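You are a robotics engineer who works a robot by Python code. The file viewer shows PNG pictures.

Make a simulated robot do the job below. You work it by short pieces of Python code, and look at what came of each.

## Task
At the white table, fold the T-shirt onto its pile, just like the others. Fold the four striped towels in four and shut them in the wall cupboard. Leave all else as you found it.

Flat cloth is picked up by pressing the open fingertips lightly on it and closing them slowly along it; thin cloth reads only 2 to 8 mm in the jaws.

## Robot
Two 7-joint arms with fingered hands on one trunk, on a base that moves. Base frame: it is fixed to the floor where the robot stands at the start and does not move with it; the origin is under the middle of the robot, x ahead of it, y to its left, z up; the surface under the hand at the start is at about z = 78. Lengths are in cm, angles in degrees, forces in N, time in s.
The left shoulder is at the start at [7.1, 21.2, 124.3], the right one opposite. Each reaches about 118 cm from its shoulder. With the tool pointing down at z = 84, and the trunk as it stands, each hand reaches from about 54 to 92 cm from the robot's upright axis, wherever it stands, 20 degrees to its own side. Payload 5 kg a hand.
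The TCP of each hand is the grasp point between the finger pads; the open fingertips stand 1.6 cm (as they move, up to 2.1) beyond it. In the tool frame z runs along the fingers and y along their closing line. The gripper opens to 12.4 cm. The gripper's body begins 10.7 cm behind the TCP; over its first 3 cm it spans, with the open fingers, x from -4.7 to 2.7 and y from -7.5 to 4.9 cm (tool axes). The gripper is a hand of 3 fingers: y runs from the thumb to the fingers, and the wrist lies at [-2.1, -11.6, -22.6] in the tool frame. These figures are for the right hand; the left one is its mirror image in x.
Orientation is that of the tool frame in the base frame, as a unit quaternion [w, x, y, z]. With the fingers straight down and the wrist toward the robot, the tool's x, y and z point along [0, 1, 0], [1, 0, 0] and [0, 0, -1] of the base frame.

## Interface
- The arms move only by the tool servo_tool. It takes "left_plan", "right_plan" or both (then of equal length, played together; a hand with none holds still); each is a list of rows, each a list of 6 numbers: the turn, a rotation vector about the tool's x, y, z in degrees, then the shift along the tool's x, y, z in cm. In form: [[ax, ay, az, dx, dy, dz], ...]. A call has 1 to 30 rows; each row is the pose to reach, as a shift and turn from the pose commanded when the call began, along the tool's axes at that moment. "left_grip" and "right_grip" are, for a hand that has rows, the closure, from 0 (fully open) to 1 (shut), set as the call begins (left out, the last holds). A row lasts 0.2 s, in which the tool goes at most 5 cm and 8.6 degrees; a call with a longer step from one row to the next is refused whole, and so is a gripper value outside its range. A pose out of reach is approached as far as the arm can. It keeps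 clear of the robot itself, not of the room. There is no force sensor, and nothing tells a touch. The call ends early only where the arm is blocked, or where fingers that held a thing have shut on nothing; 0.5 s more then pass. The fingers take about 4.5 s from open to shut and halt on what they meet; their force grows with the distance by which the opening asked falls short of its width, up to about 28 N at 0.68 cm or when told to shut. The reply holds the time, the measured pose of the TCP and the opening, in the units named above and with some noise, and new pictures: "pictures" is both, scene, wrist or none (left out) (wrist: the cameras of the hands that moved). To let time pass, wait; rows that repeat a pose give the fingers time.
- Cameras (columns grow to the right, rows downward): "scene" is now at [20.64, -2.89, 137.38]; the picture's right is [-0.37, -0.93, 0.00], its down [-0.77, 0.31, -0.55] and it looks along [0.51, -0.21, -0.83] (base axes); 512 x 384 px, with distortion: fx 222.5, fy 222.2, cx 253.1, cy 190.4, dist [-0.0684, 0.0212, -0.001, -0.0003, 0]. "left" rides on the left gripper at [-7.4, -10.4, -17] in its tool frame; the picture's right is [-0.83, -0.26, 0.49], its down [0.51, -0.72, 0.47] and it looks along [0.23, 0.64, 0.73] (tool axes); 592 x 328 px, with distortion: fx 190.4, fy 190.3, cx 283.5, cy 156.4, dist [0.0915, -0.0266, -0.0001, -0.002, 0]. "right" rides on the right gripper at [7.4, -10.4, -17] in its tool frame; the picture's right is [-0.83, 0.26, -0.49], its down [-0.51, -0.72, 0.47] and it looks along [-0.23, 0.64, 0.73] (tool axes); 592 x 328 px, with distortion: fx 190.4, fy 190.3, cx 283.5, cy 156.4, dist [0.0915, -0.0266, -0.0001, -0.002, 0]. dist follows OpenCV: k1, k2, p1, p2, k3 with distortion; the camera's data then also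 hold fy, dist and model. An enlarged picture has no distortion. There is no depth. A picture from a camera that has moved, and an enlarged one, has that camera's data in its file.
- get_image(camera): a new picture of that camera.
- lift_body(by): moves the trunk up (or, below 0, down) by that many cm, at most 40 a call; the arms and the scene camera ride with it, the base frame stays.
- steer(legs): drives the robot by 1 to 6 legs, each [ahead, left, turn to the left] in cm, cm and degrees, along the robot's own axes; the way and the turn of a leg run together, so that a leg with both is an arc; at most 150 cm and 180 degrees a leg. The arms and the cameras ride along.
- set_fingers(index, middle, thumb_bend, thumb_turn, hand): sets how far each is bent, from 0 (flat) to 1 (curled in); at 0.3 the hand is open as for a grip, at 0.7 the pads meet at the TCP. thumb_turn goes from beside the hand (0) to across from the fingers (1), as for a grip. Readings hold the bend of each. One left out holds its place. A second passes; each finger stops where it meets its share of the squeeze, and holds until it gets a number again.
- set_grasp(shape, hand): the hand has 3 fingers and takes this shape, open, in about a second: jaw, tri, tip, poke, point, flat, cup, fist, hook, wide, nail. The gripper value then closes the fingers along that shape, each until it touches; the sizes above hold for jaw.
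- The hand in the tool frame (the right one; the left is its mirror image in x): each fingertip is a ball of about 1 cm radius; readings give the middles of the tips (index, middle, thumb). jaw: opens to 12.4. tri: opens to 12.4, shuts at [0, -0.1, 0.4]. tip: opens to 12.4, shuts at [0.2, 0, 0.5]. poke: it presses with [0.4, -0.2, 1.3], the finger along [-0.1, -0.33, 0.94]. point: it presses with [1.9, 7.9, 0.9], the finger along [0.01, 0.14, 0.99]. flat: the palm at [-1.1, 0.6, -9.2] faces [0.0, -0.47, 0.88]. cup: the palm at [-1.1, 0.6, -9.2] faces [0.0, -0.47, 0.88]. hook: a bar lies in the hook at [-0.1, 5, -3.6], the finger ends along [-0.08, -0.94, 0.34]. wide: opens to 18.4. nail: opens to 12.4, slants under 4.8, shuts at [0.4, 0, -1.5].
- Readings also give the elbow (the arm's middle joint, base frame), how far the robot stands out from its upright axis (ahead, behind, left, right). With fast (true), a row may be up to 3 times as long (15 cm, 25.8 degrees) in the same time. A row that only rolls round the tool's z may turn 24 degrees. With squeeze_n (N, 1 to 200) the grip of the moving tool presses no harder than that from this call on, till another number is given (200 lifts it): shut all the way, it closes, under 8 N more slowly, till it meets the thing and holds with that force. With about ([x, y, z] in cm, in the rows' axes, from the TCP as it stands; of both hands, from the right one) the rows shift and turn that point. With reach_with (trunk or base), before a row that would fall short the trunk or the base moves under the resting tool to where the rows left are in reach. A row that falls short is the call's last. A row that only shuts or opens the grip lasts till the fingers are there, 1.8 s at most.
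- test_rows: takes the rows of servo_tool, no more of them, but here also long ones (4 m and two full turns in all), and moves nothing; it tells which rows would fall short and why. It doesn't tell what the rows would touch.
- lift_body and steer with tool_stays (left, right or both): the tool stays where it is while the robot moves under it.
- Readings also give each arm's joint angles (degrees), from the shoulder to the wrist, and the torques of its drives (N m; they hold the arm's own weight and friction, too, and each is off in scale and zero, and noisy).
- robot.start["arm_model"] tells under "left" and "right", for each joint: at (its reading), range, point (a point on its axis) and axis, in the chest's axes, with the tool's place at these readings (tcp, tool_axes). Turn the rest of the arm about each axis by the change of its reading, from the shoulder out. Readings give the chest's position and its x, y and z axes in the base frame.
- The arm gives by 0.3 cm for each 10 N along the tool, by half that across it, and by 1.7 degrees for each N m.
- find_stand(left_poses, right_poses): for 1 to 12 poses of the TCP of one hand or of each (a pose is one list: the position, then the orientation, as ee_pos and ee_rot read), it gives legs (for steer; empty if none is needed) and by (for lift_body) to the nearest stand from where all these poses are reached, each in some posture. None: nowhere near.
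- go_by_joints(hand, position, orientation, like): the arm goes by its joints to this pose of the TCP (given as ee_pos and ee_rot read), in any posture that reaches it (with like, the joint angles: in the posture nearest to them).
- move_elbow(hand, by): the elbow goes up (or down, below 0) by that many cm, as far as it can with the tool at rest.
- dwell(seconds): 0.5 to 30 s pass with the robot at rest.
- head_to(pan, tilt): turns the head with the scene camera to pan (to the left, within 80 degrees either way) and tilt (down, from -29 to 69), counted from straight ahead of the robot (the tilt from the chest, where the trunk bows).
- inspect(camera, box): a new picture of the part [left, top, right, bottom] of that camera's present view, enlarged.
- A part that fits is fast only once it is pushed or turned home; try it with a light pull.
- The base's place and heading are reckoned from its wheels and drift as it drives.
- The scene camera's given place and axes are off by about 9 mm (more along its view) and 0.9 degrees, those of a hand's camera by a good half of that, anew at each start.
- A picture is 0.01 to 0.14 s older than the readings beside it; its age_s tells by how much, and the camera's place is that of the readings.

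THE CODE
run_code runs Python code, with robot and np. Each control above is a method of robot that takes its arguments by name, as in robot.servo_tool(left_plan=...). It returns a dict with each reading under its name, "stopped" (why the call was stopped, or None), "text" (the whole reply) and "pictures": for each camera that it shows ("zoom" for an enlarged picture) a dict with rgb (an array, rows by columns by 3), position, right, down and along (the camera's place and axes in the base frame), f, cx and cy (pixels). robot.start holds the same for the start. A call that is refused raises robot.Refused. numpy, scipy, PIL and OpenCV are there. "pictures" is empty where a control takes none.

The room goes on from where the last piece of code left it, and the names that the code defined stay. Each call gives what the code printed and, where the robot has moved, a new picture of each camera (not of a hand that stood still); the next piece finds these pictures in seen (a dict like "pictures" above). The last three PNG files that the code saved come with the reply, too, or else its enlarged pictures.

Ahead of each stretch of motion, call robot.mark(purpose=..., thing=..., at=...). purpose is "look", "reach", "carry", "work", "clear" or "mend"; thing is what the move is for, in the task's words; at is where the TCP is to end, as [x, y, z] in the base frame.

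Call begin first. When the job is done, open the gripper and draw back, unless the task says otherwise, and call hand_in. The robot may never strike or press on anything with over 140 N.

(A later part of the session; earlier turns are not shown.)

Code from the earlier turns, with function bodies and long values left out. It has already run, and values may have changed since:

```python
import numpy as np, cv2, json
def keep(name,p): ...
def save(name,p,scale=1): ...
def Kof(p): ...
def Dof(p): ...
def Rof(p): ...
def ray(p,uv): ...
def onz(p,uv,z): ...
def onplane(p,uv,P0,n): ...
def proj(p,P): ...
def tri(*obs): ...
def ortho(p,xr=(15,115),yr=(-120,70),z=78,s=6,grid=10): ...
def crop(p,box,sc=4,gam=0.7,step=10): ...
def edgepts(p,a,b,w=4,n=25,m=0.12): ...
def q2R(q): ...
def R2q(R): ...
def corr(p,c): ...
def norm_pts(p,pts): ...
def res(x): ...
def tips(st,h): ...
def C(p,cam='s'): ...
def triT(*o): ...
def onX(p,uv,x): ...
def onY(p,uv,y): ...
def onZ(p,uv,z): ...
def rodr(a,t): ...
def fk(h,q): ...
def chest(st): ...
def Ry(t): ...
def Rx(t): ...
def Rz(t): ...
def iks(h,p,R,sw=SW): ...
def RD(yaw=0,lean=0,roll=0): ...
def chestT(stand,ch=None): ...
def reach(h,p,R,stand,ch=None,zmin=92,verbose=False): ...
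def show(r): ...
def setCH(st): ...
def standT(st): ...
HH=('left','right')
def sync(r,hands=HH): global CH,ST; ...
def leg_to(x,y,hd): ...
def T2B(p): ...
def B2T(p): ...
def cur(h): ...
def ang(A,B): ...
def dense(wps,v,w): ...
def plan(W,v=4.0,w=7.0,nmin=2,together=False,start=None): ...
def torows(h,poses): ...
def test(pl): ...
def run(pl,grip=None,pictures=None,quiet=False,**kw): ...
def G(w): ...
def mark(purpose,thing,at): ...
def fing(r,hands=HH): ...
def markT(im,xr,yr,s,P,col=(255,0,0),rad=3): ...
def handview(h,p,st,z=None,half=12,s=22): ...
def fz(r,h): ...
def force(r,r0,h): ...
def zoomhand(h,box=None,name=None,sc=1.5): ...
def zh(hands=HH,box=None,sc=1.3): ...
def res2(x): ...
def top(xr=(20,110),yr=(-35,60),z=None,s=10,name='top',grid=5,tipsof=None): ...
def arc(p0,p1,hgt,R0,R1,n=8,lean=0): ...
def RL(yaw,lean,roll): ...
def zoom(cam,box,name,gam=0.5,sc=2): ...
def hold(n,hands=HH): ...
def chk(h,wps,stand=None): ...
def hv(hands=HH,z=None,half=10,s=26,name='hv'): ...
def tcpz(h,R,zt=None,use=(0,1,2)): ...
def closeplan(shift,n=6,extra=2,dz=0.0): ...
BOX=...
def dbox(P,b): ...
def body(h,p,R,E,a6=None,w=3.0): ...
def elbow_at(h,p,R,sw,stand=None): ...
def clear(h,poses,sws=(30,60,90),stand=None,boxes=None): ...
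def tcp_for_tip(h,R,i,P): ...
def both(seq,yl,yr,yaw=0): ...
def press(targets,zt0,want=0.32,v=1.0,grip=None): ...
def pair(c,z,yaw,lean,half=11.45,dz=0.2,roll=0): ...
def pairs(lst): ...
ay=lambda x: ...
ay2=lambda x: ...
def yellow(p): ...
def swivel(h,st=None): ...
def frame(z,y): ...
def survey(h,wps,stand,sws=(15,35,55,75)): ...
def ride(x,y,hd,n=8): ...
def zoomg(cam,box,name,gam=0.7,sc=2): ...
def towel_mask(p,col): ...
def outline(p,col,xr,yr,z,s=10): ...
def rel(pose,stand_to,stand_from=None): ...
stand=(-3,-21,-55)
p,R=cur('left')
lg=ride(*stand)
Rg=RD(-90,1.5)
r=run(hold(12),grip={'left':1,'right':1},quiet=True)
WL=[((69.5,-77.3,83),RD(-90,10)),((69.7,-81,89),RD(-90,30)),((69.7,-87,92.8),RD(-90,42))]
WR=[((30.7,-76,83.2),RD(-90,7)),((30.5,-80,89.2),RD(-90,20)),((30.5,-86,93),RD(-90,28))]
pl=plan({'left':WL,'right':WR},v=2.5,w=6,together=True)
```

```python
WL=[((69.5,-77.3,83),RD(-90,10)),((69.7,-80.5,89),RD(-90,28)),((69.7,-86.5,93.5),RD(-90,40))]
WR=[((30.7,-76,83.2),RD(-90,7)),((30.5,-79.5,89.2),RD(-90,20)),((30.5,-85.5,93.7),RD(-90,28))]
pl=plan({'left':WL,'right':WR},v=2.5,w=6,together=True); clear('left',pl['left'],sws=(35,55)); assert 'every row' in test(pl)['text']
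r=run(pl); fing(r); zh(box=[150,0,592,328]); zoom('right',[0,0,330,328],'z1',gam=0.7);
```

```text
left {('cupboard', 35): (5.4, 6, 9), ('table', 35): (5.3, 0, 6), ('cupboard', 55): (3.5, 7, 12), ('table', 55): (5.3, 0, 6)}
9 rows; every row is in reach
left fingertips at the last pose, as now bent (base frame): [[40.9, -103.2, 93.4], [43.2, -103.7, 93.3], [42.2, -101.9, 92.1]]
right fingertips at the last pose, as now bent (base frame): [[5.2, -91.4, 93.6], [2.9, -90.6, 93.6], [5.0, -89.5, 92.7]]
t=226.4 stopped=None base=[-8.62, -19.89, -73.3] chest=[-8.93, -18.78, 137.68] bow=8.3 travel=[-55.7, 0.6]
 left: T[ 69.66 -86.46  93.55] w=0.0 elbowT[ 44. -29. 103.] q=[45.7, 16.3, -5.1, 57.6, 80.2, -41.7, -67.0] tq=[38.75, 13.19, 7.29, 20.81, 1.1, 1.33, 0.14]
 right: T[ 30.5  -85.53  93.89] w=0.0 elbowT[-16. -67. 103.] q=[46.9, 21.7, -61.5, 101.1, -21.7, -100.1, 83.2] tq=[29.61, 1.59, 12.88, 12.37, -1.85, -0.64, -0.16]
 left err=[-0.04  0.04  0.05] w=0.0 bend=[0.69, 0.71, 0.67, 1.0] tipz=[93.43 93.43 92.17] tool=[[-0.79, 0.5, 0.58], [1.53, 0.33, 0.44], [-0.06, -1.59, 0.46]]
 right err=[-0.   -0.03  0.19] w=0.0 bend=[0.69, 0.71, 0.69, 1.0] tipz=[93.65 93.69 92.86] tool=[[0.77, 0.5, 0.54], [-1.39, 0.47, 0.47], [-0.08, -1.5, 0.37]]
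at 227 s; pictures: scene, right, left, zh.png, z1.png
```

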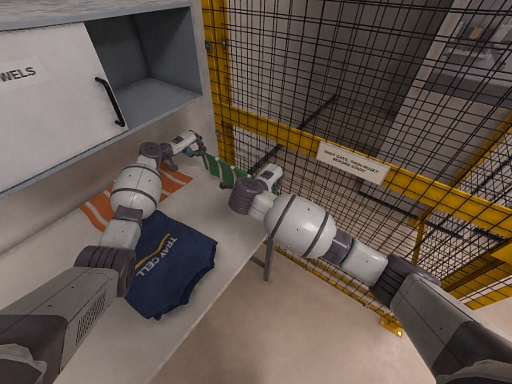

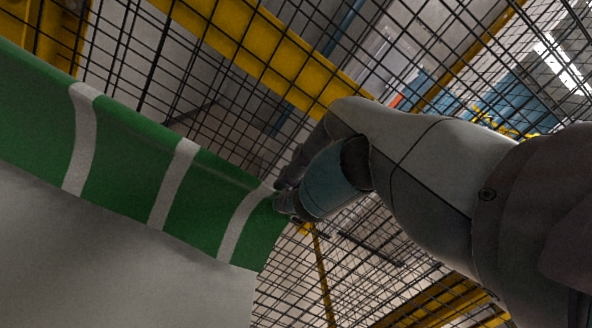

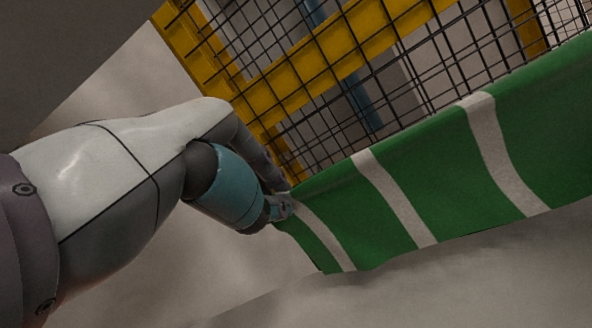

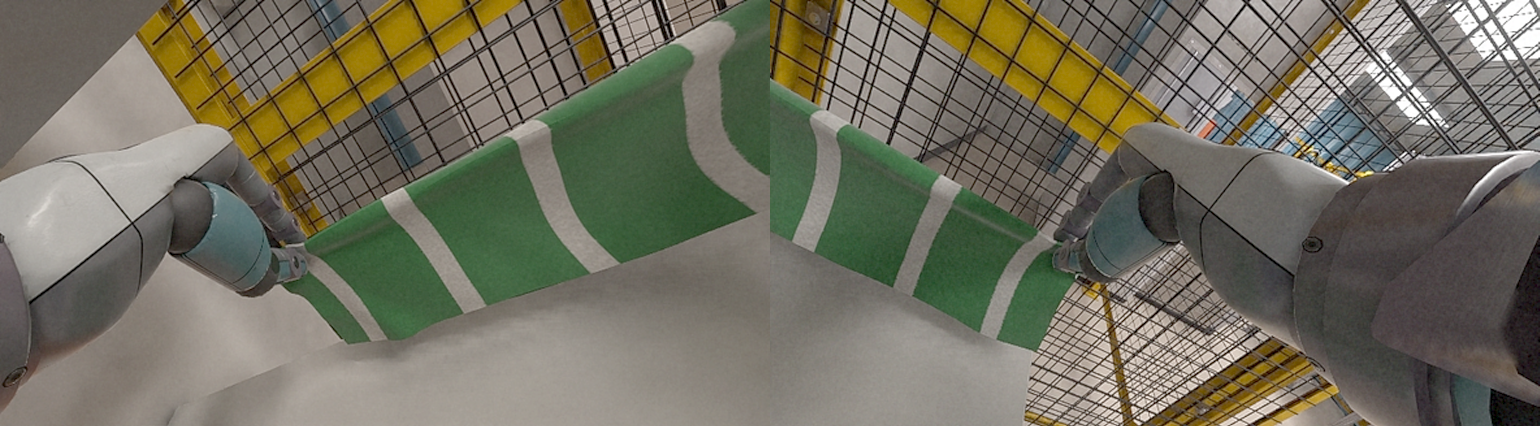

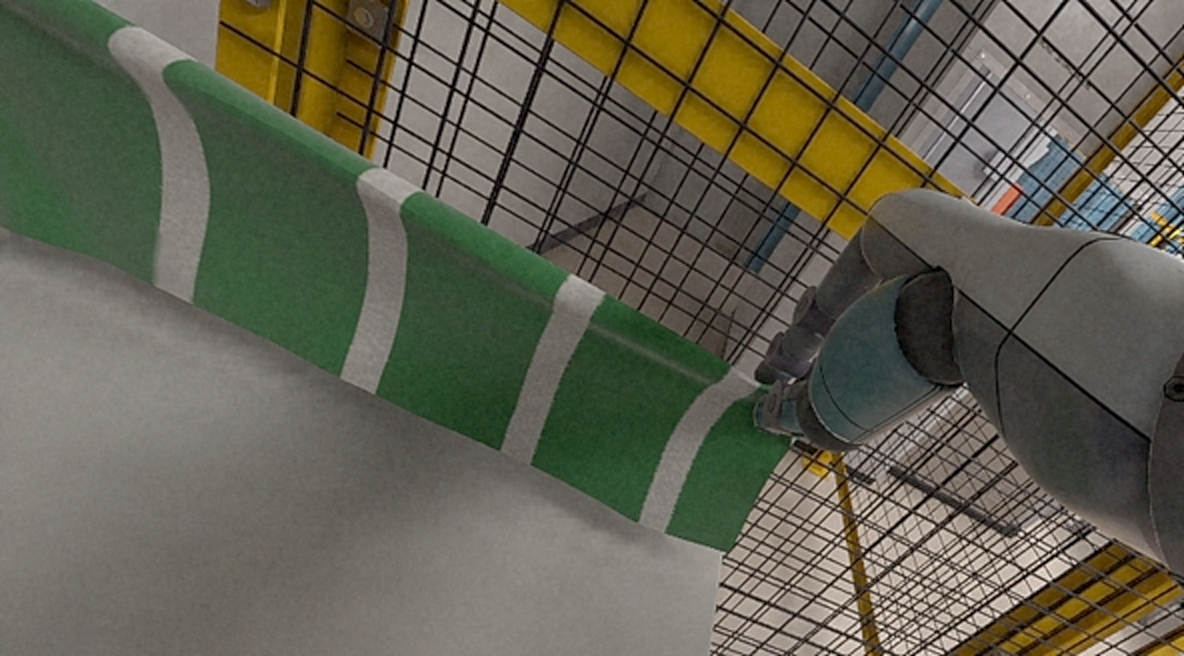

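```python
WL=[((69.7,-84.8,90.3),RD(-90,38)),((69.6,-79.5,85.2),RD(-90,34)),((69.5,-74.8,81.5),RD(-90,30))]
WR=[((30.5,-84.0,90.5),RD(-90,28)),((30.6,-78.7,85.4),RD(-90,28)),((30.7,-74.0,81.7),RD(-90,28))]
pl=plan({'left':WL,'right':WR},v=2.2,w=6,together=True); clear('left',pl['left'],sws=(35,55)); clear('right',pl['right'],sws=(20,45)); assert 'every row' in test(pl)['text']
r=run(pl,quiet=True); fing(r)
mark('clear','green striped towel',(66,-73,88))
p2=plan({'left':[((69.5,-73.6,84),RD(-90,28)),((68,-74,89),RD(-90,25))],'right':[((30.7,-72.8,84.2),RD(-90,26)),((27,-73,90),RD(-90,20))]},v=3,together=True)
pl={h:hold(7)[h]+p2[h] for h in HH}; assert 'every row' in test(pl)['text']
r=run(pl,grip={'left':G(3),'right':G(3)}); fing(r); ZG=top(xr=(20,80),yr=(-100,-50),z=78.9,s=14); zh(box=[0,0,592,328])
```

```text
left {('table', 35): (4.0, 8, 6), ('pile', 35): (2.5, 8, 12), ('cupboard', 55): (3.9, 0, 12), ('table', 55): (4.0, 8, 6), ('pile', 55): (2.8, 8, 0)}
right {('table', 20): (4.4, 8, 6), ('pile', 20): (2.7, 8, 7), ('table', 45): (4.4, 8, 6), ('pile', 45): (2.8, 8, 7)}
9 rows; every row is in reach
left fingertips at the last pose, as now bent (base frame): [[44.1, -92.1, 81.3], [46.4, -92.5, 81.3], [45.4, -90.4, 80.4]]
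right fingertips at the last pose, as now bent (base frame): [[8.7, -80.5, 81.6], [6.6, -79.8, 81.6], [8.4, -78.6, 80.8]]
 left err=[ 0.01 -0.01 -0.05] w=0.0 bend=[0.69, 0.71, 0.67, 1.0] tipz=[81.2  81.23 80.26] tool=[[-0.79, 0.5, 0.58], [1.53, 0.33, 0.44], [-0.06, -1.59, 0.46]]
 right err=[-0.01  0.04  0.16] w=0.0 bend=[0.69, 0.71, 0.69, 1.0] tipz=[81.61 81.67 80.83] tool=[[0.77, 0.5, 0.54], [-1.39, 0.47, 0.47], [-0.08, -1.5, 0.37]]
12 rows; every row is in reach
left fingertips at the last pose, as now bent (base frame): [[42.9, -90.8, 88.7], [45.1, -91.2, 88.8], [44.2, -89.2, 88.0]]
right fingertips at the last pose, as now bent (base frame): [[5.4, -78.5, 89.8], [3.4, -77.8, 89.8], [5.2, -76.4, 89.2]]
t=235.2 stopped=None base=[-8.62, -19.89, -73.3] chest=[-8.95, -18.77, 137.7] bow=8.2 travel=[-55.7, 0.6]
 left: T[ 67.97 -74.01  89.04] w=3.03 elbowT[ 45. -18. 100.] q=[34.6, 26.1, -8.6, 75.6, 66.3, -49.0, -44.1] tq=[31.78, 17.62, 8.78, 19.56, 1.08, 0.95, 0.29]
 right: T[ 26.96 -73.    90.16] w=3.06 elbowT[-18. -62.  99.] q=[38.6, 21.1, -63.0, 112.1, -21.9, -108.9, 84.2] tq=[24.95, -1.47, 11.04, 13.12, -1.38, -0.26, -0.11]
 left err=[-0.03 -0.01  0.04] w=3.03 bend=[0.6, 0.6, 0.6, 1.0] tipz=[89.62 89.59 87.57] tool=[[-0.91, 2.47, 0.51], [1.5, 2.39, 0.5], [-0.03, -2.58, 0.42]]
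 right err=[-0.04 -0.    0.16] w=3.06 bend=[0.61, 0.6, 0.6, 1.0] tipz=[90.48 90.57 88.82] tool=[[0.96, 2.45, 0.55], [-1.51, 2.47, 0.45], [-0.06, -2.59, 0.49]]
at 235 s; pictures: scene, right, left, top.png, zh.png
```

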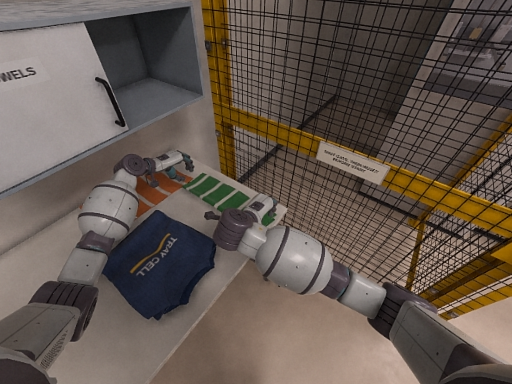

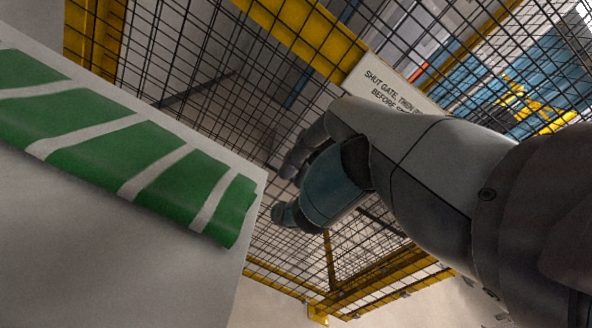

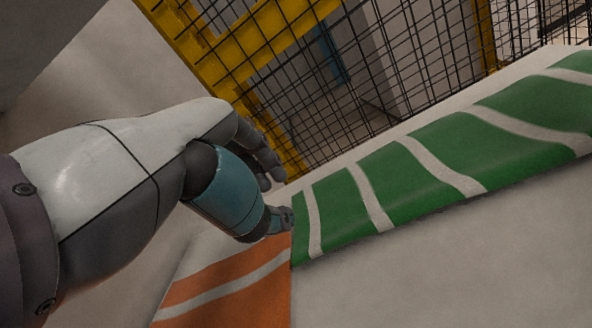

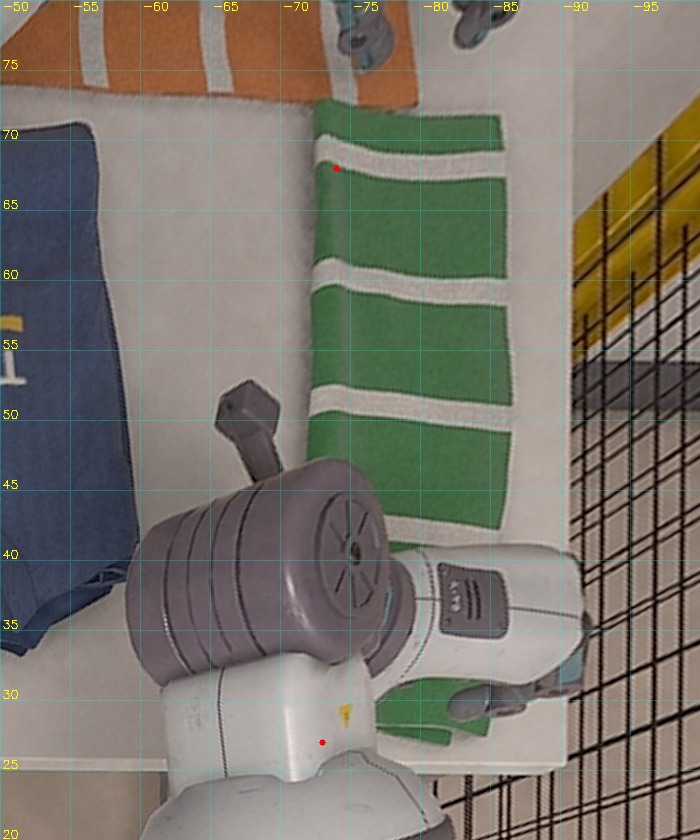

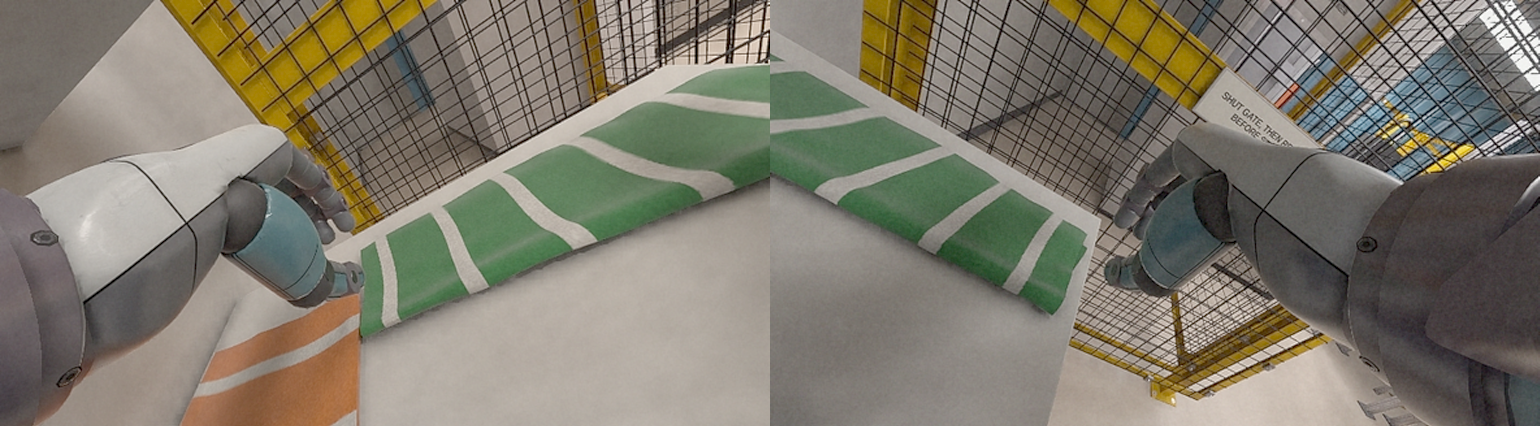

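```python
zoom('right',[190,150,290,260],'z1',gam=0.6); zoom('scene',[255,195,305,245],'z2',gam=0.6); zoom('scene',[175,165,245,215],'z3',gam=0.6);
```

```text
at 235 s; pictures: z1.png, z2.png, z3.png
```

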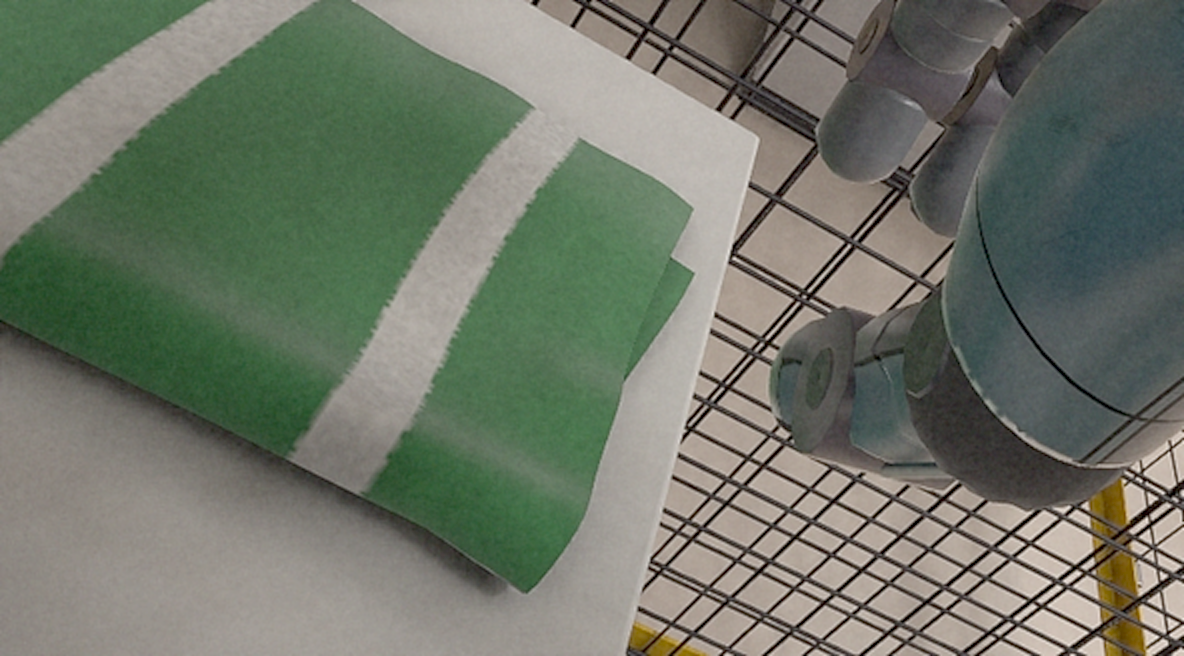

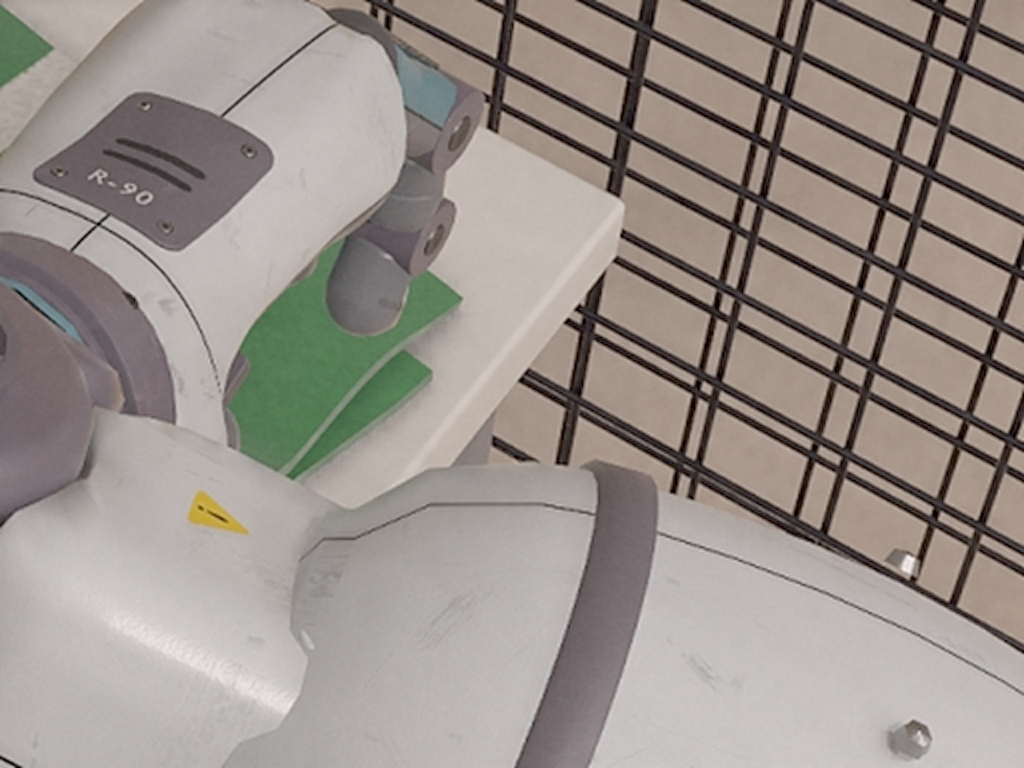

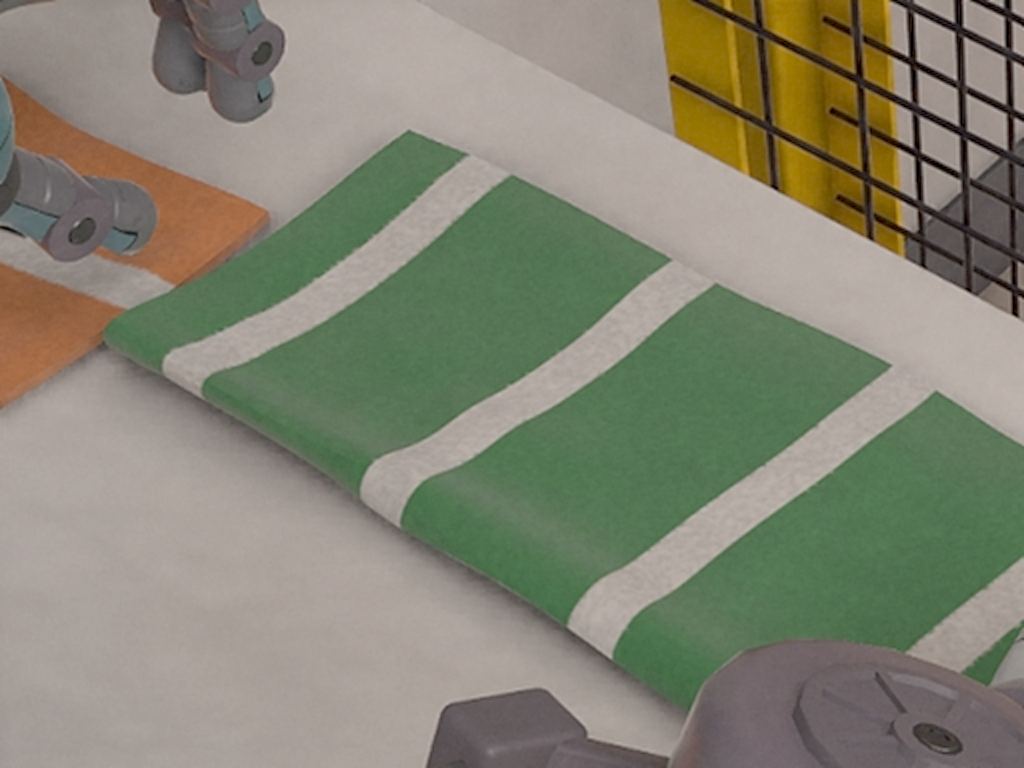

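```python
Rg=RD(-1,1.5)
WR=[((36,-76,89),RD(-50,10)),((49,-78.4,83.6),Rg)]
WL=[((62,-60,93),RD(-80,28)),((54,-48,96),RD(-70,28))]
pl=plan({'left':WL,'right':WR},v=4,w=7.5,together=True); clear('right',pl['right'],sws=(20,45,70)); clear('left',pl['left'],sws=(30,55)); assert 'every row' in test(pl)['text']
mark('reach','green striped towel',(49,-78.4,80.1))
r=run(pl,grip={'right':G(6),'left':G(5)}); print(swivel('right'),swivel('left')); fing(r,['right']); hv(['right'],z=78.9,half=24,s=18); ZG=top(xr=(20,80),yr=(-100,-50),z=78.9,s=14)
```

```text
right {}
left {('cupboard', 30): (4.3, 2, 9), ('table', 30): (5.1, 10, 16), ('pile', 30): (5.7, 0, 16), ('cupboard', 55): (4.7, 1, 9)}
14 rows; every row is in reach
left fingertips at the last pose, as now bent (base frame): [[37.1, -64.0, 96.8], [39.5, -63.7, 96.8], [37.7, -59.4, 94.5]]
right fingertips at the last pose, as now bent (base frame): [[27.0, -89.1, 83.3], [26.3, -91.3, 83.3], [21.9, -88.4, 83.2]]
t=239.2 stopped=None base=[-8.63, -19.89, -73.3] chest=[-8.94, -18.83, 137.65] bow=8.4 travel=[-55.7, 0.6]
 left: T[ 53.94 -48.    96.03] w=4.71 elbowT[28.  8. 95.] q=[-7.7, 24.5, 14.0, 129.2, 39.3, -50.6, -9.3] tq=[9.22, 17.97, 8.02, 18.77, 0.29, 1.62, 0.28]
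 right: T[ 48.93 -78.41  83.71] w=5.79 elbowT[ -6. -73. 113.] q=[65.4, 16.8, -74.6, 69.9, 63.2, -45.3, -6.6] tq=[39.68, -2.55, 15.92, 9.19, 0.59, 0.79, -0.05]
61.0 48.0
 right err=[-0.07 -0.01  0.11] w=5.79 bend=[0.51, 0.51, 0.52, 1.0] tipz=[83.33 83.28 83.16] tool=[[0.92, 3.86, 0.49], [-1.65, 3.88, 0.53], [-0.02, -4.05, 0.44]]
at 239 s; pictures: scene, right, left, hv.png, top.png
```

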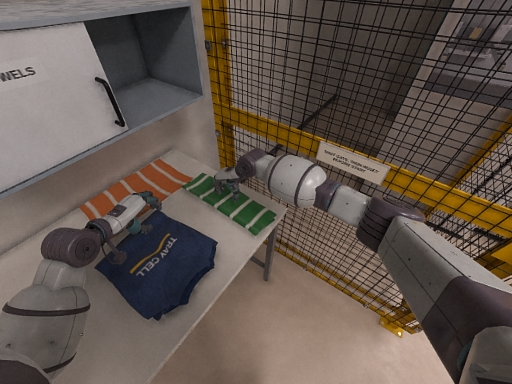

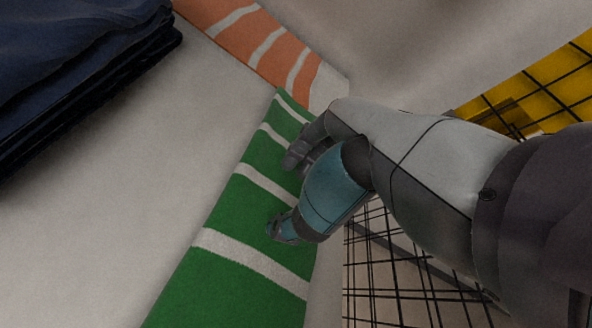

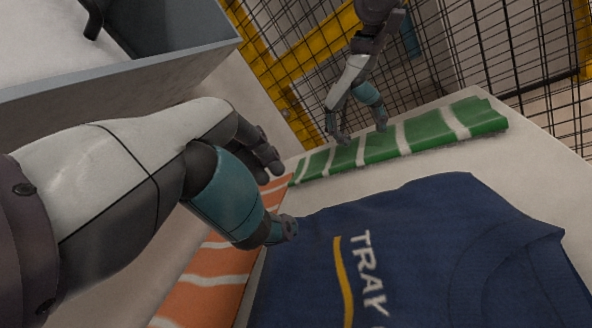

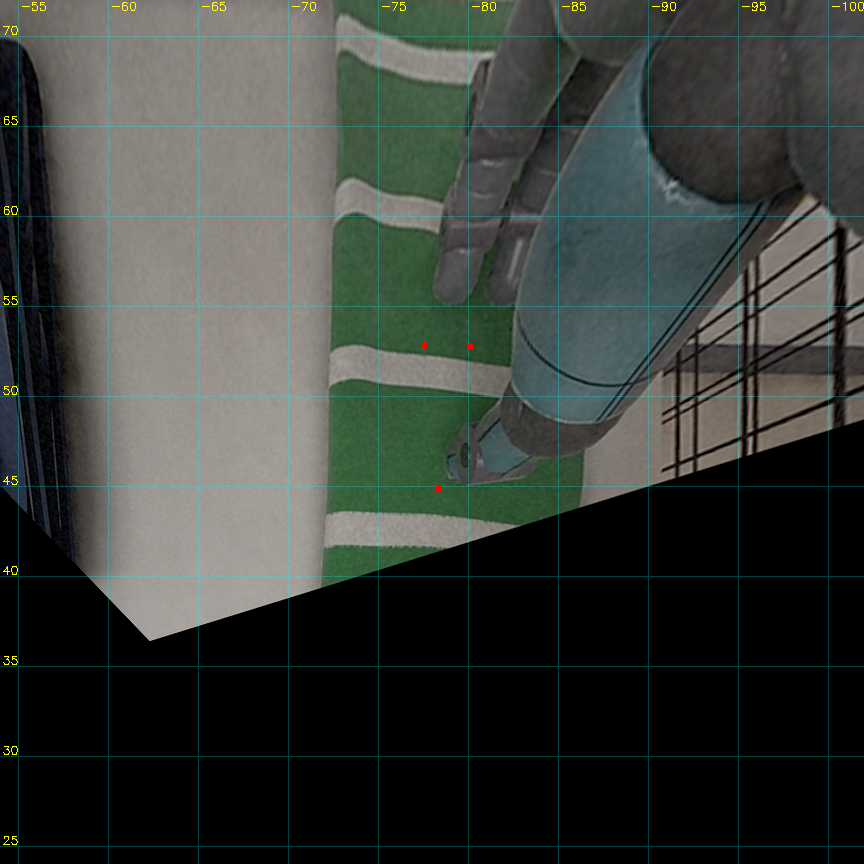

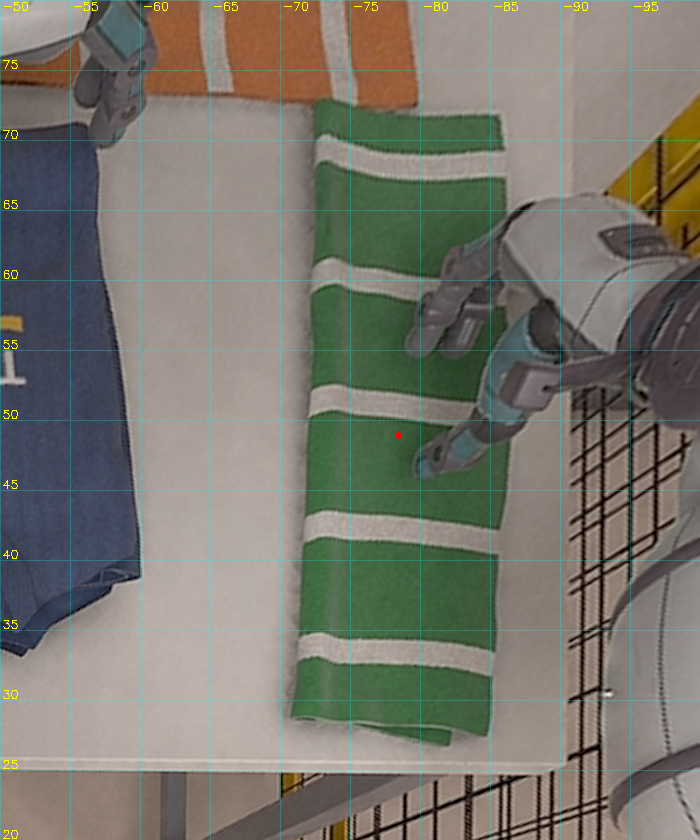

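```python
Rg=RD(-2.5,1.5)
r=press({'right':((49.2,-78.0),Rg)},{'right':79.6},v=1.3)
r=run(hold(13,['right']),grip={'right':1},quiet=True); fing(r,['right']); zoom('left',[270,60,530,210],'z0',gam=0.6)
mark('work','green striped towel',(50,-76,106))
pl=plan({'right':[((49.3,-78,88),RD(-2.5,3)),((50,-76.5,106),RD(-8,15))]},v=3); clear('right',pl['right'],sws=(45,70)); assert 'every row' in test(pl)['text']
r=run(pl); fing(r,['right']); print(swivel('right')); zoom('left',[250,0,592,230],'z1',gam=0.6); zoom('scene',[170,100,300,230],'z2',gam=0.6);
```

```text
tip heights [-0.39 -0.43 -0.55]
 right err=[-0.01 -0.    0.4 ] w=5.91 bend=[0.51, 0.51, 0.51, 1.0] tipz=[80.1  80.08 79.95] tool=[[0.92, 3.86, 0.49], [-1.46, 3.91, 0.51], [-0.02, -4.05, 0.44]]
 right err=[-0.02 -0.03  0.47] w=0.0 bend=[0.7, 0.71, 0.67, 1.0] tipz=[80.17 80.08 80.13] tool=[[0.82, 0.53, 0.4], [-1.37, 0.5, 0.49], [-0.03, -1.81, 0.38]]
right {}
10 rows; every row is in reach
right fingertips at the last pose, as now bent (base frame): [[26.8, -87.2, 105.7], [25.8, -89.2, 105.7], [24.4, -86.9, 105.2]]
t=248.4 stopped=None base=[-8.62, -19.89, -73.3] chest=[-8.92, -18.83, 137.67] bow=8.3 travel=[-55.7, 0.6]
 left: T[ 53.94 -48.03  96.02] w=4.71 elbowT[28.  8. 95.] q=[-7.7, 24.5, 13.9, 129.1, 39.3, -50.6, -9.4] tq=[9.43, 17.93, 8.0, 18.79, 0.42, 1.53, 0.35]
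 right: T[ 49.98 -76.48 106.09] w=0.0 elbowT[-11. -77. 118.] q=[70.4, 23.8, -66.5, 93.0, 51.8, -51.0, 16.2] tq=[38.75, -1.07, 17.1, 8.57, 0.06, 1.28, -0.07]
 right err=[-0.02  0.02  0.09] w=0.0 bend=[0.7, 0.71, 0.67, 1.0] tipz=[105.72 105.7  105.24] tool=[[0.85, 0.32, 0.47], [-1.66, 0.4, 0.51], [0.09, -1.77, 0.41]]
58.0
at 249 s; pictures: scene, right, z0.png, z1.png, z2.png
```

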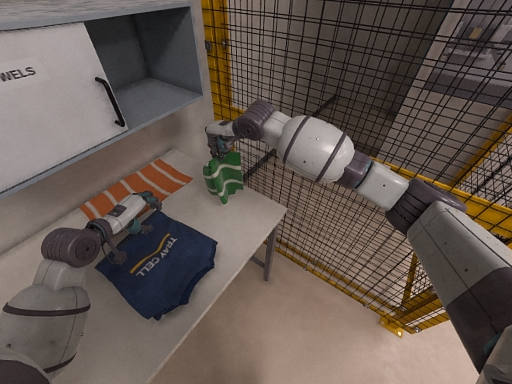

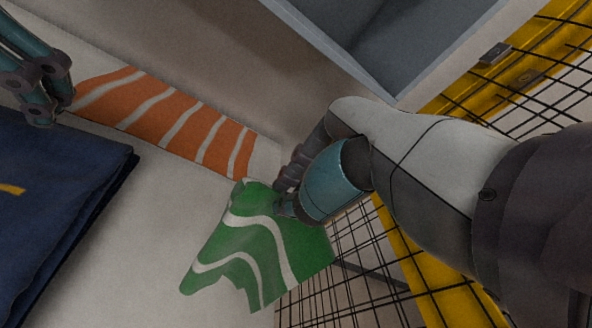

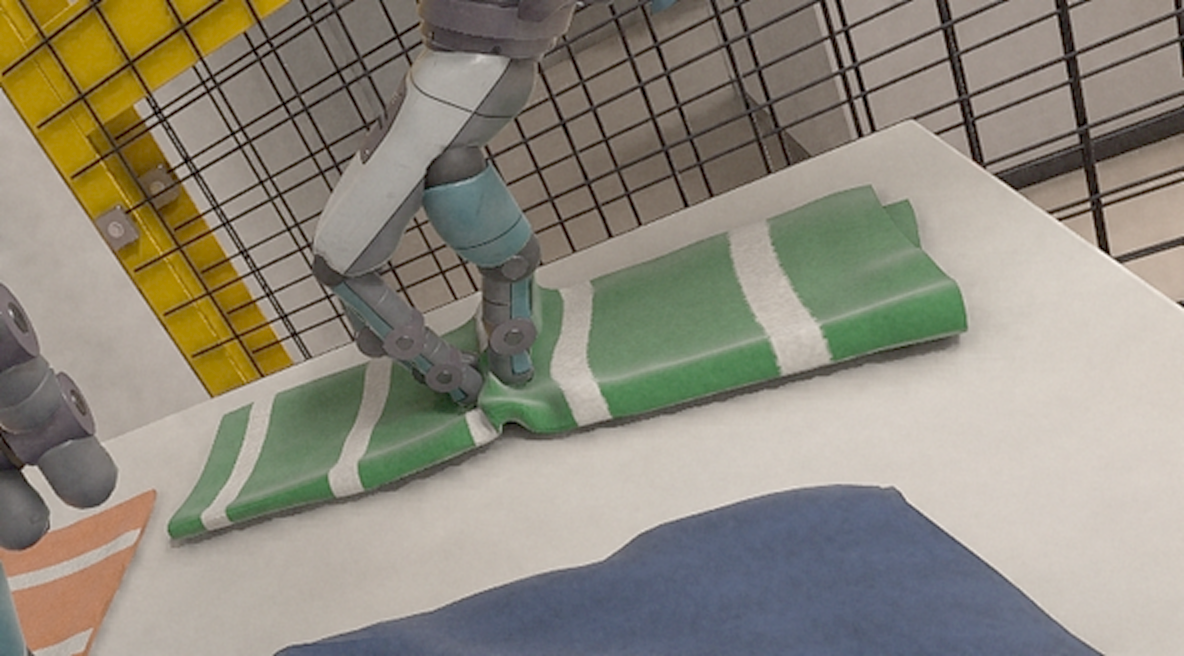

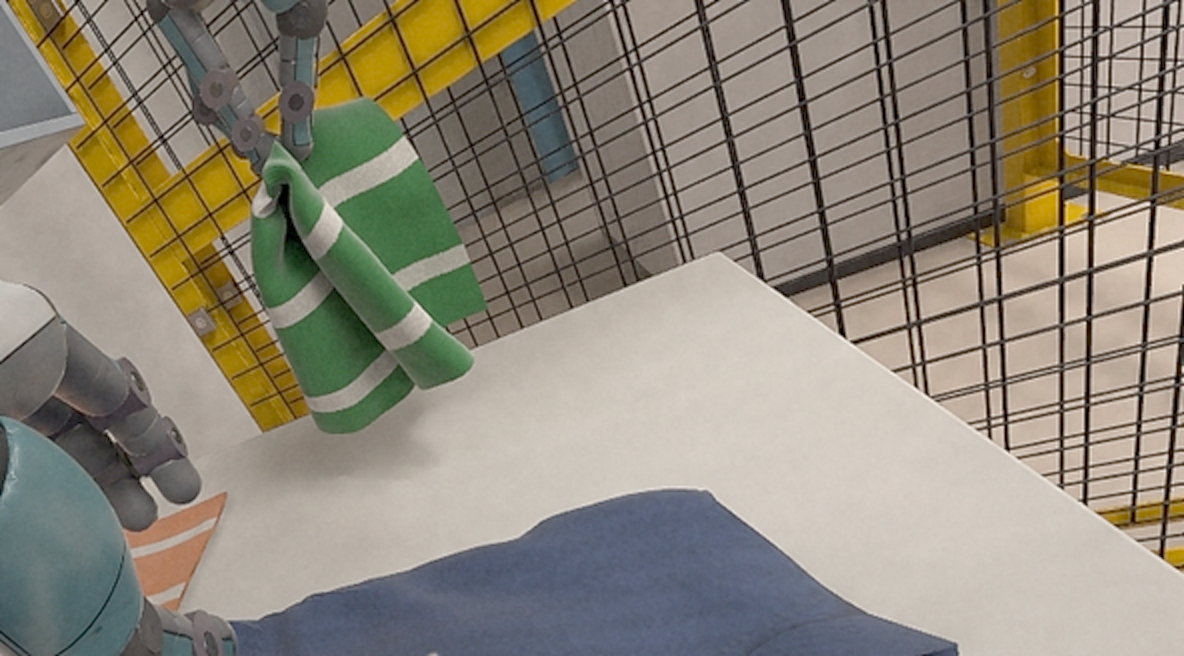

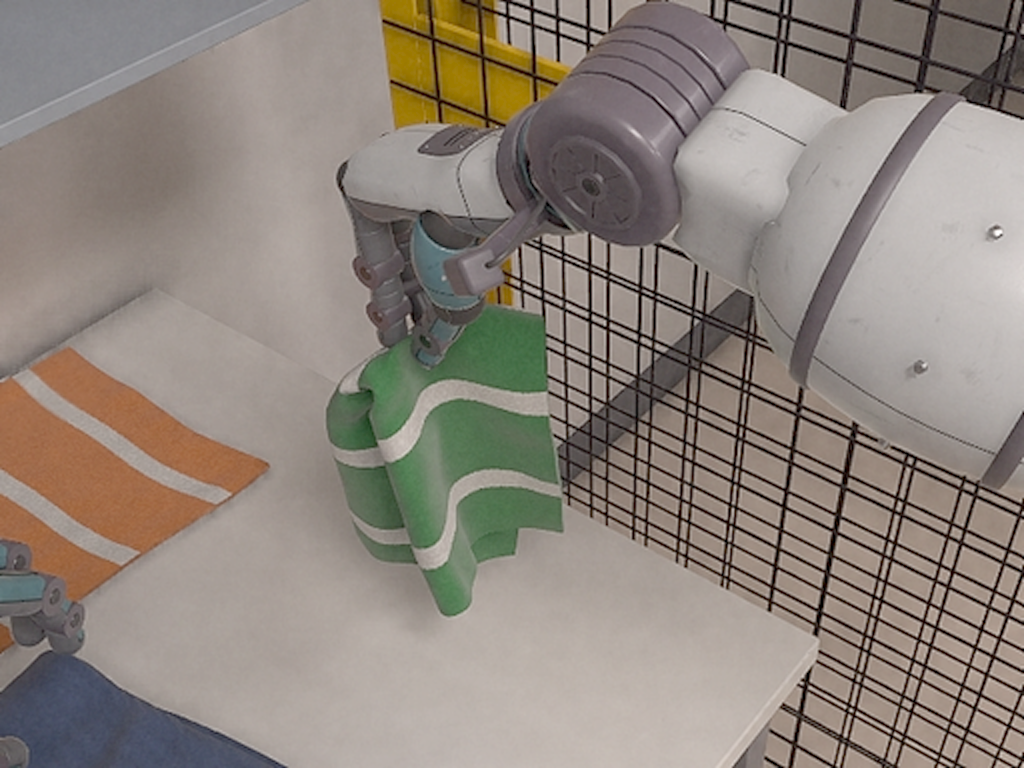

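```python
import inspect as _i
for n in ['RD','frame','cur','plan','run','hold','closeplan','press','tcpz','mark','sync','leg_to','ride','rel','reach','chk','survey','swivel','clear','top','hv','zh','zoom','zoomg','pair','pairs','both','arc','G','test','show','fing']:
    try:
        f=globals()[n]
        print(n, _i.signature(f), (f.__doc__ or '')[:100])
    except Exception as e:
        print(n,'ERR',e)
print(BOX)
r=robot.get_image(camera='scene')
from PIL import Image
Image.fromarray(r['pictures']['scene']['rgb']).resize((1024,768)).save('s.png')
r=robot.get_image(camera='right')
Image.fromarray(r['pictures']['right']['rgb']).resize((1184,656)).save('r.png')
r=robot.get_image(camera='left')
Image.fromarray(r['pictures']['left']['rgb']).resize((1184,656)).save('l.png')
print(r['text'])
```

```text
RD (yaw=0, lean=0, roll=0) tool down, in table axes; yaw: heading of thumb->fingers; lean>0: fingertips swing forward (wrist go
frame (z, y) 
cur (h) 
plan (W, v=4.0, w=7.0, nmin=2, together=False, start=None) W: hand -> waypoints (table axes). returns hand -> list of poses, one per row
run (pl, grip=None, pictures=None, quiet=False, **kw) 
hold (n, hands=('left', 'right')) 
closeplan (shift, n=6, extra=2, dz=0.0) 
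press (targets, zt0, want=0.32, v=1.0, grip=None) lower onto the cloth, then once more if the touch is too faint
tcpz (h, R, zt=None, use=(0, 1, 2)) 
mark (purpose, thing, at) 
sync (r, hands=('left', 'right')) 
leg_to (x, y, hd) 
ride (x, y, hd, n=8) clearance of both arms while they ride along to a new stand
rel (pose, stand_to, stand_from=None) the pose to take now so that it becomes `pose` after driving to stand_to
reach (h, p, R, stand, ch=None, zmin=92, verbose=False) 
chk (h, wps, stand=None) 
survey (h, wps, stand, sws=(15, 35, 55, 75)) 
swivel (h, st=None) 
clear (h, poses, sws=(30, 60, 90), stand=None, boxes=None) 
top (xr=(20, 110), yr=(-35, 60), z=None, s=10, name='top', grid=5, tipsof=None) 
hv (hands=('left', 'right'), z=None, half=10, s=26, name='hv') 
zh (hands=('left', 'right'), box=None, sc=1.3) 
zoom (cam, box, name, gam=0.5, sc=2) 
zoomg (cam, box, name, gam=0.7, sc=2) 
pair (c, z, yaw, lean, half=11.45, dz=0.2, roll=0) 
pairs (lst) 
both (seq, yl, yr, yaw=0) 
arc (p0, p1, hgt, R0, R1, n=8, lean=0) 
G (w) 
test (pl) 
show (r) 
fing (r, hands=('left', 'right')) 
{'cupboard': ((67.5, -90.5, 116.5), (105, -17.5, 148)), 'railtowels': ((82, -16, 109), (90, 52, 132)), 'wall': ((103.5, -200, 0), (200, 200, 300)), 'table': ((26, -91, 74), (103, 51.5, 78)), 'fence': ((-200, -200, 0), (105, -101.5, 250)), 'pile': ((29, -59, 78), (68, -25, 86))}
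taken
at 252 s; pictures: s.png, r.png, l.png
```

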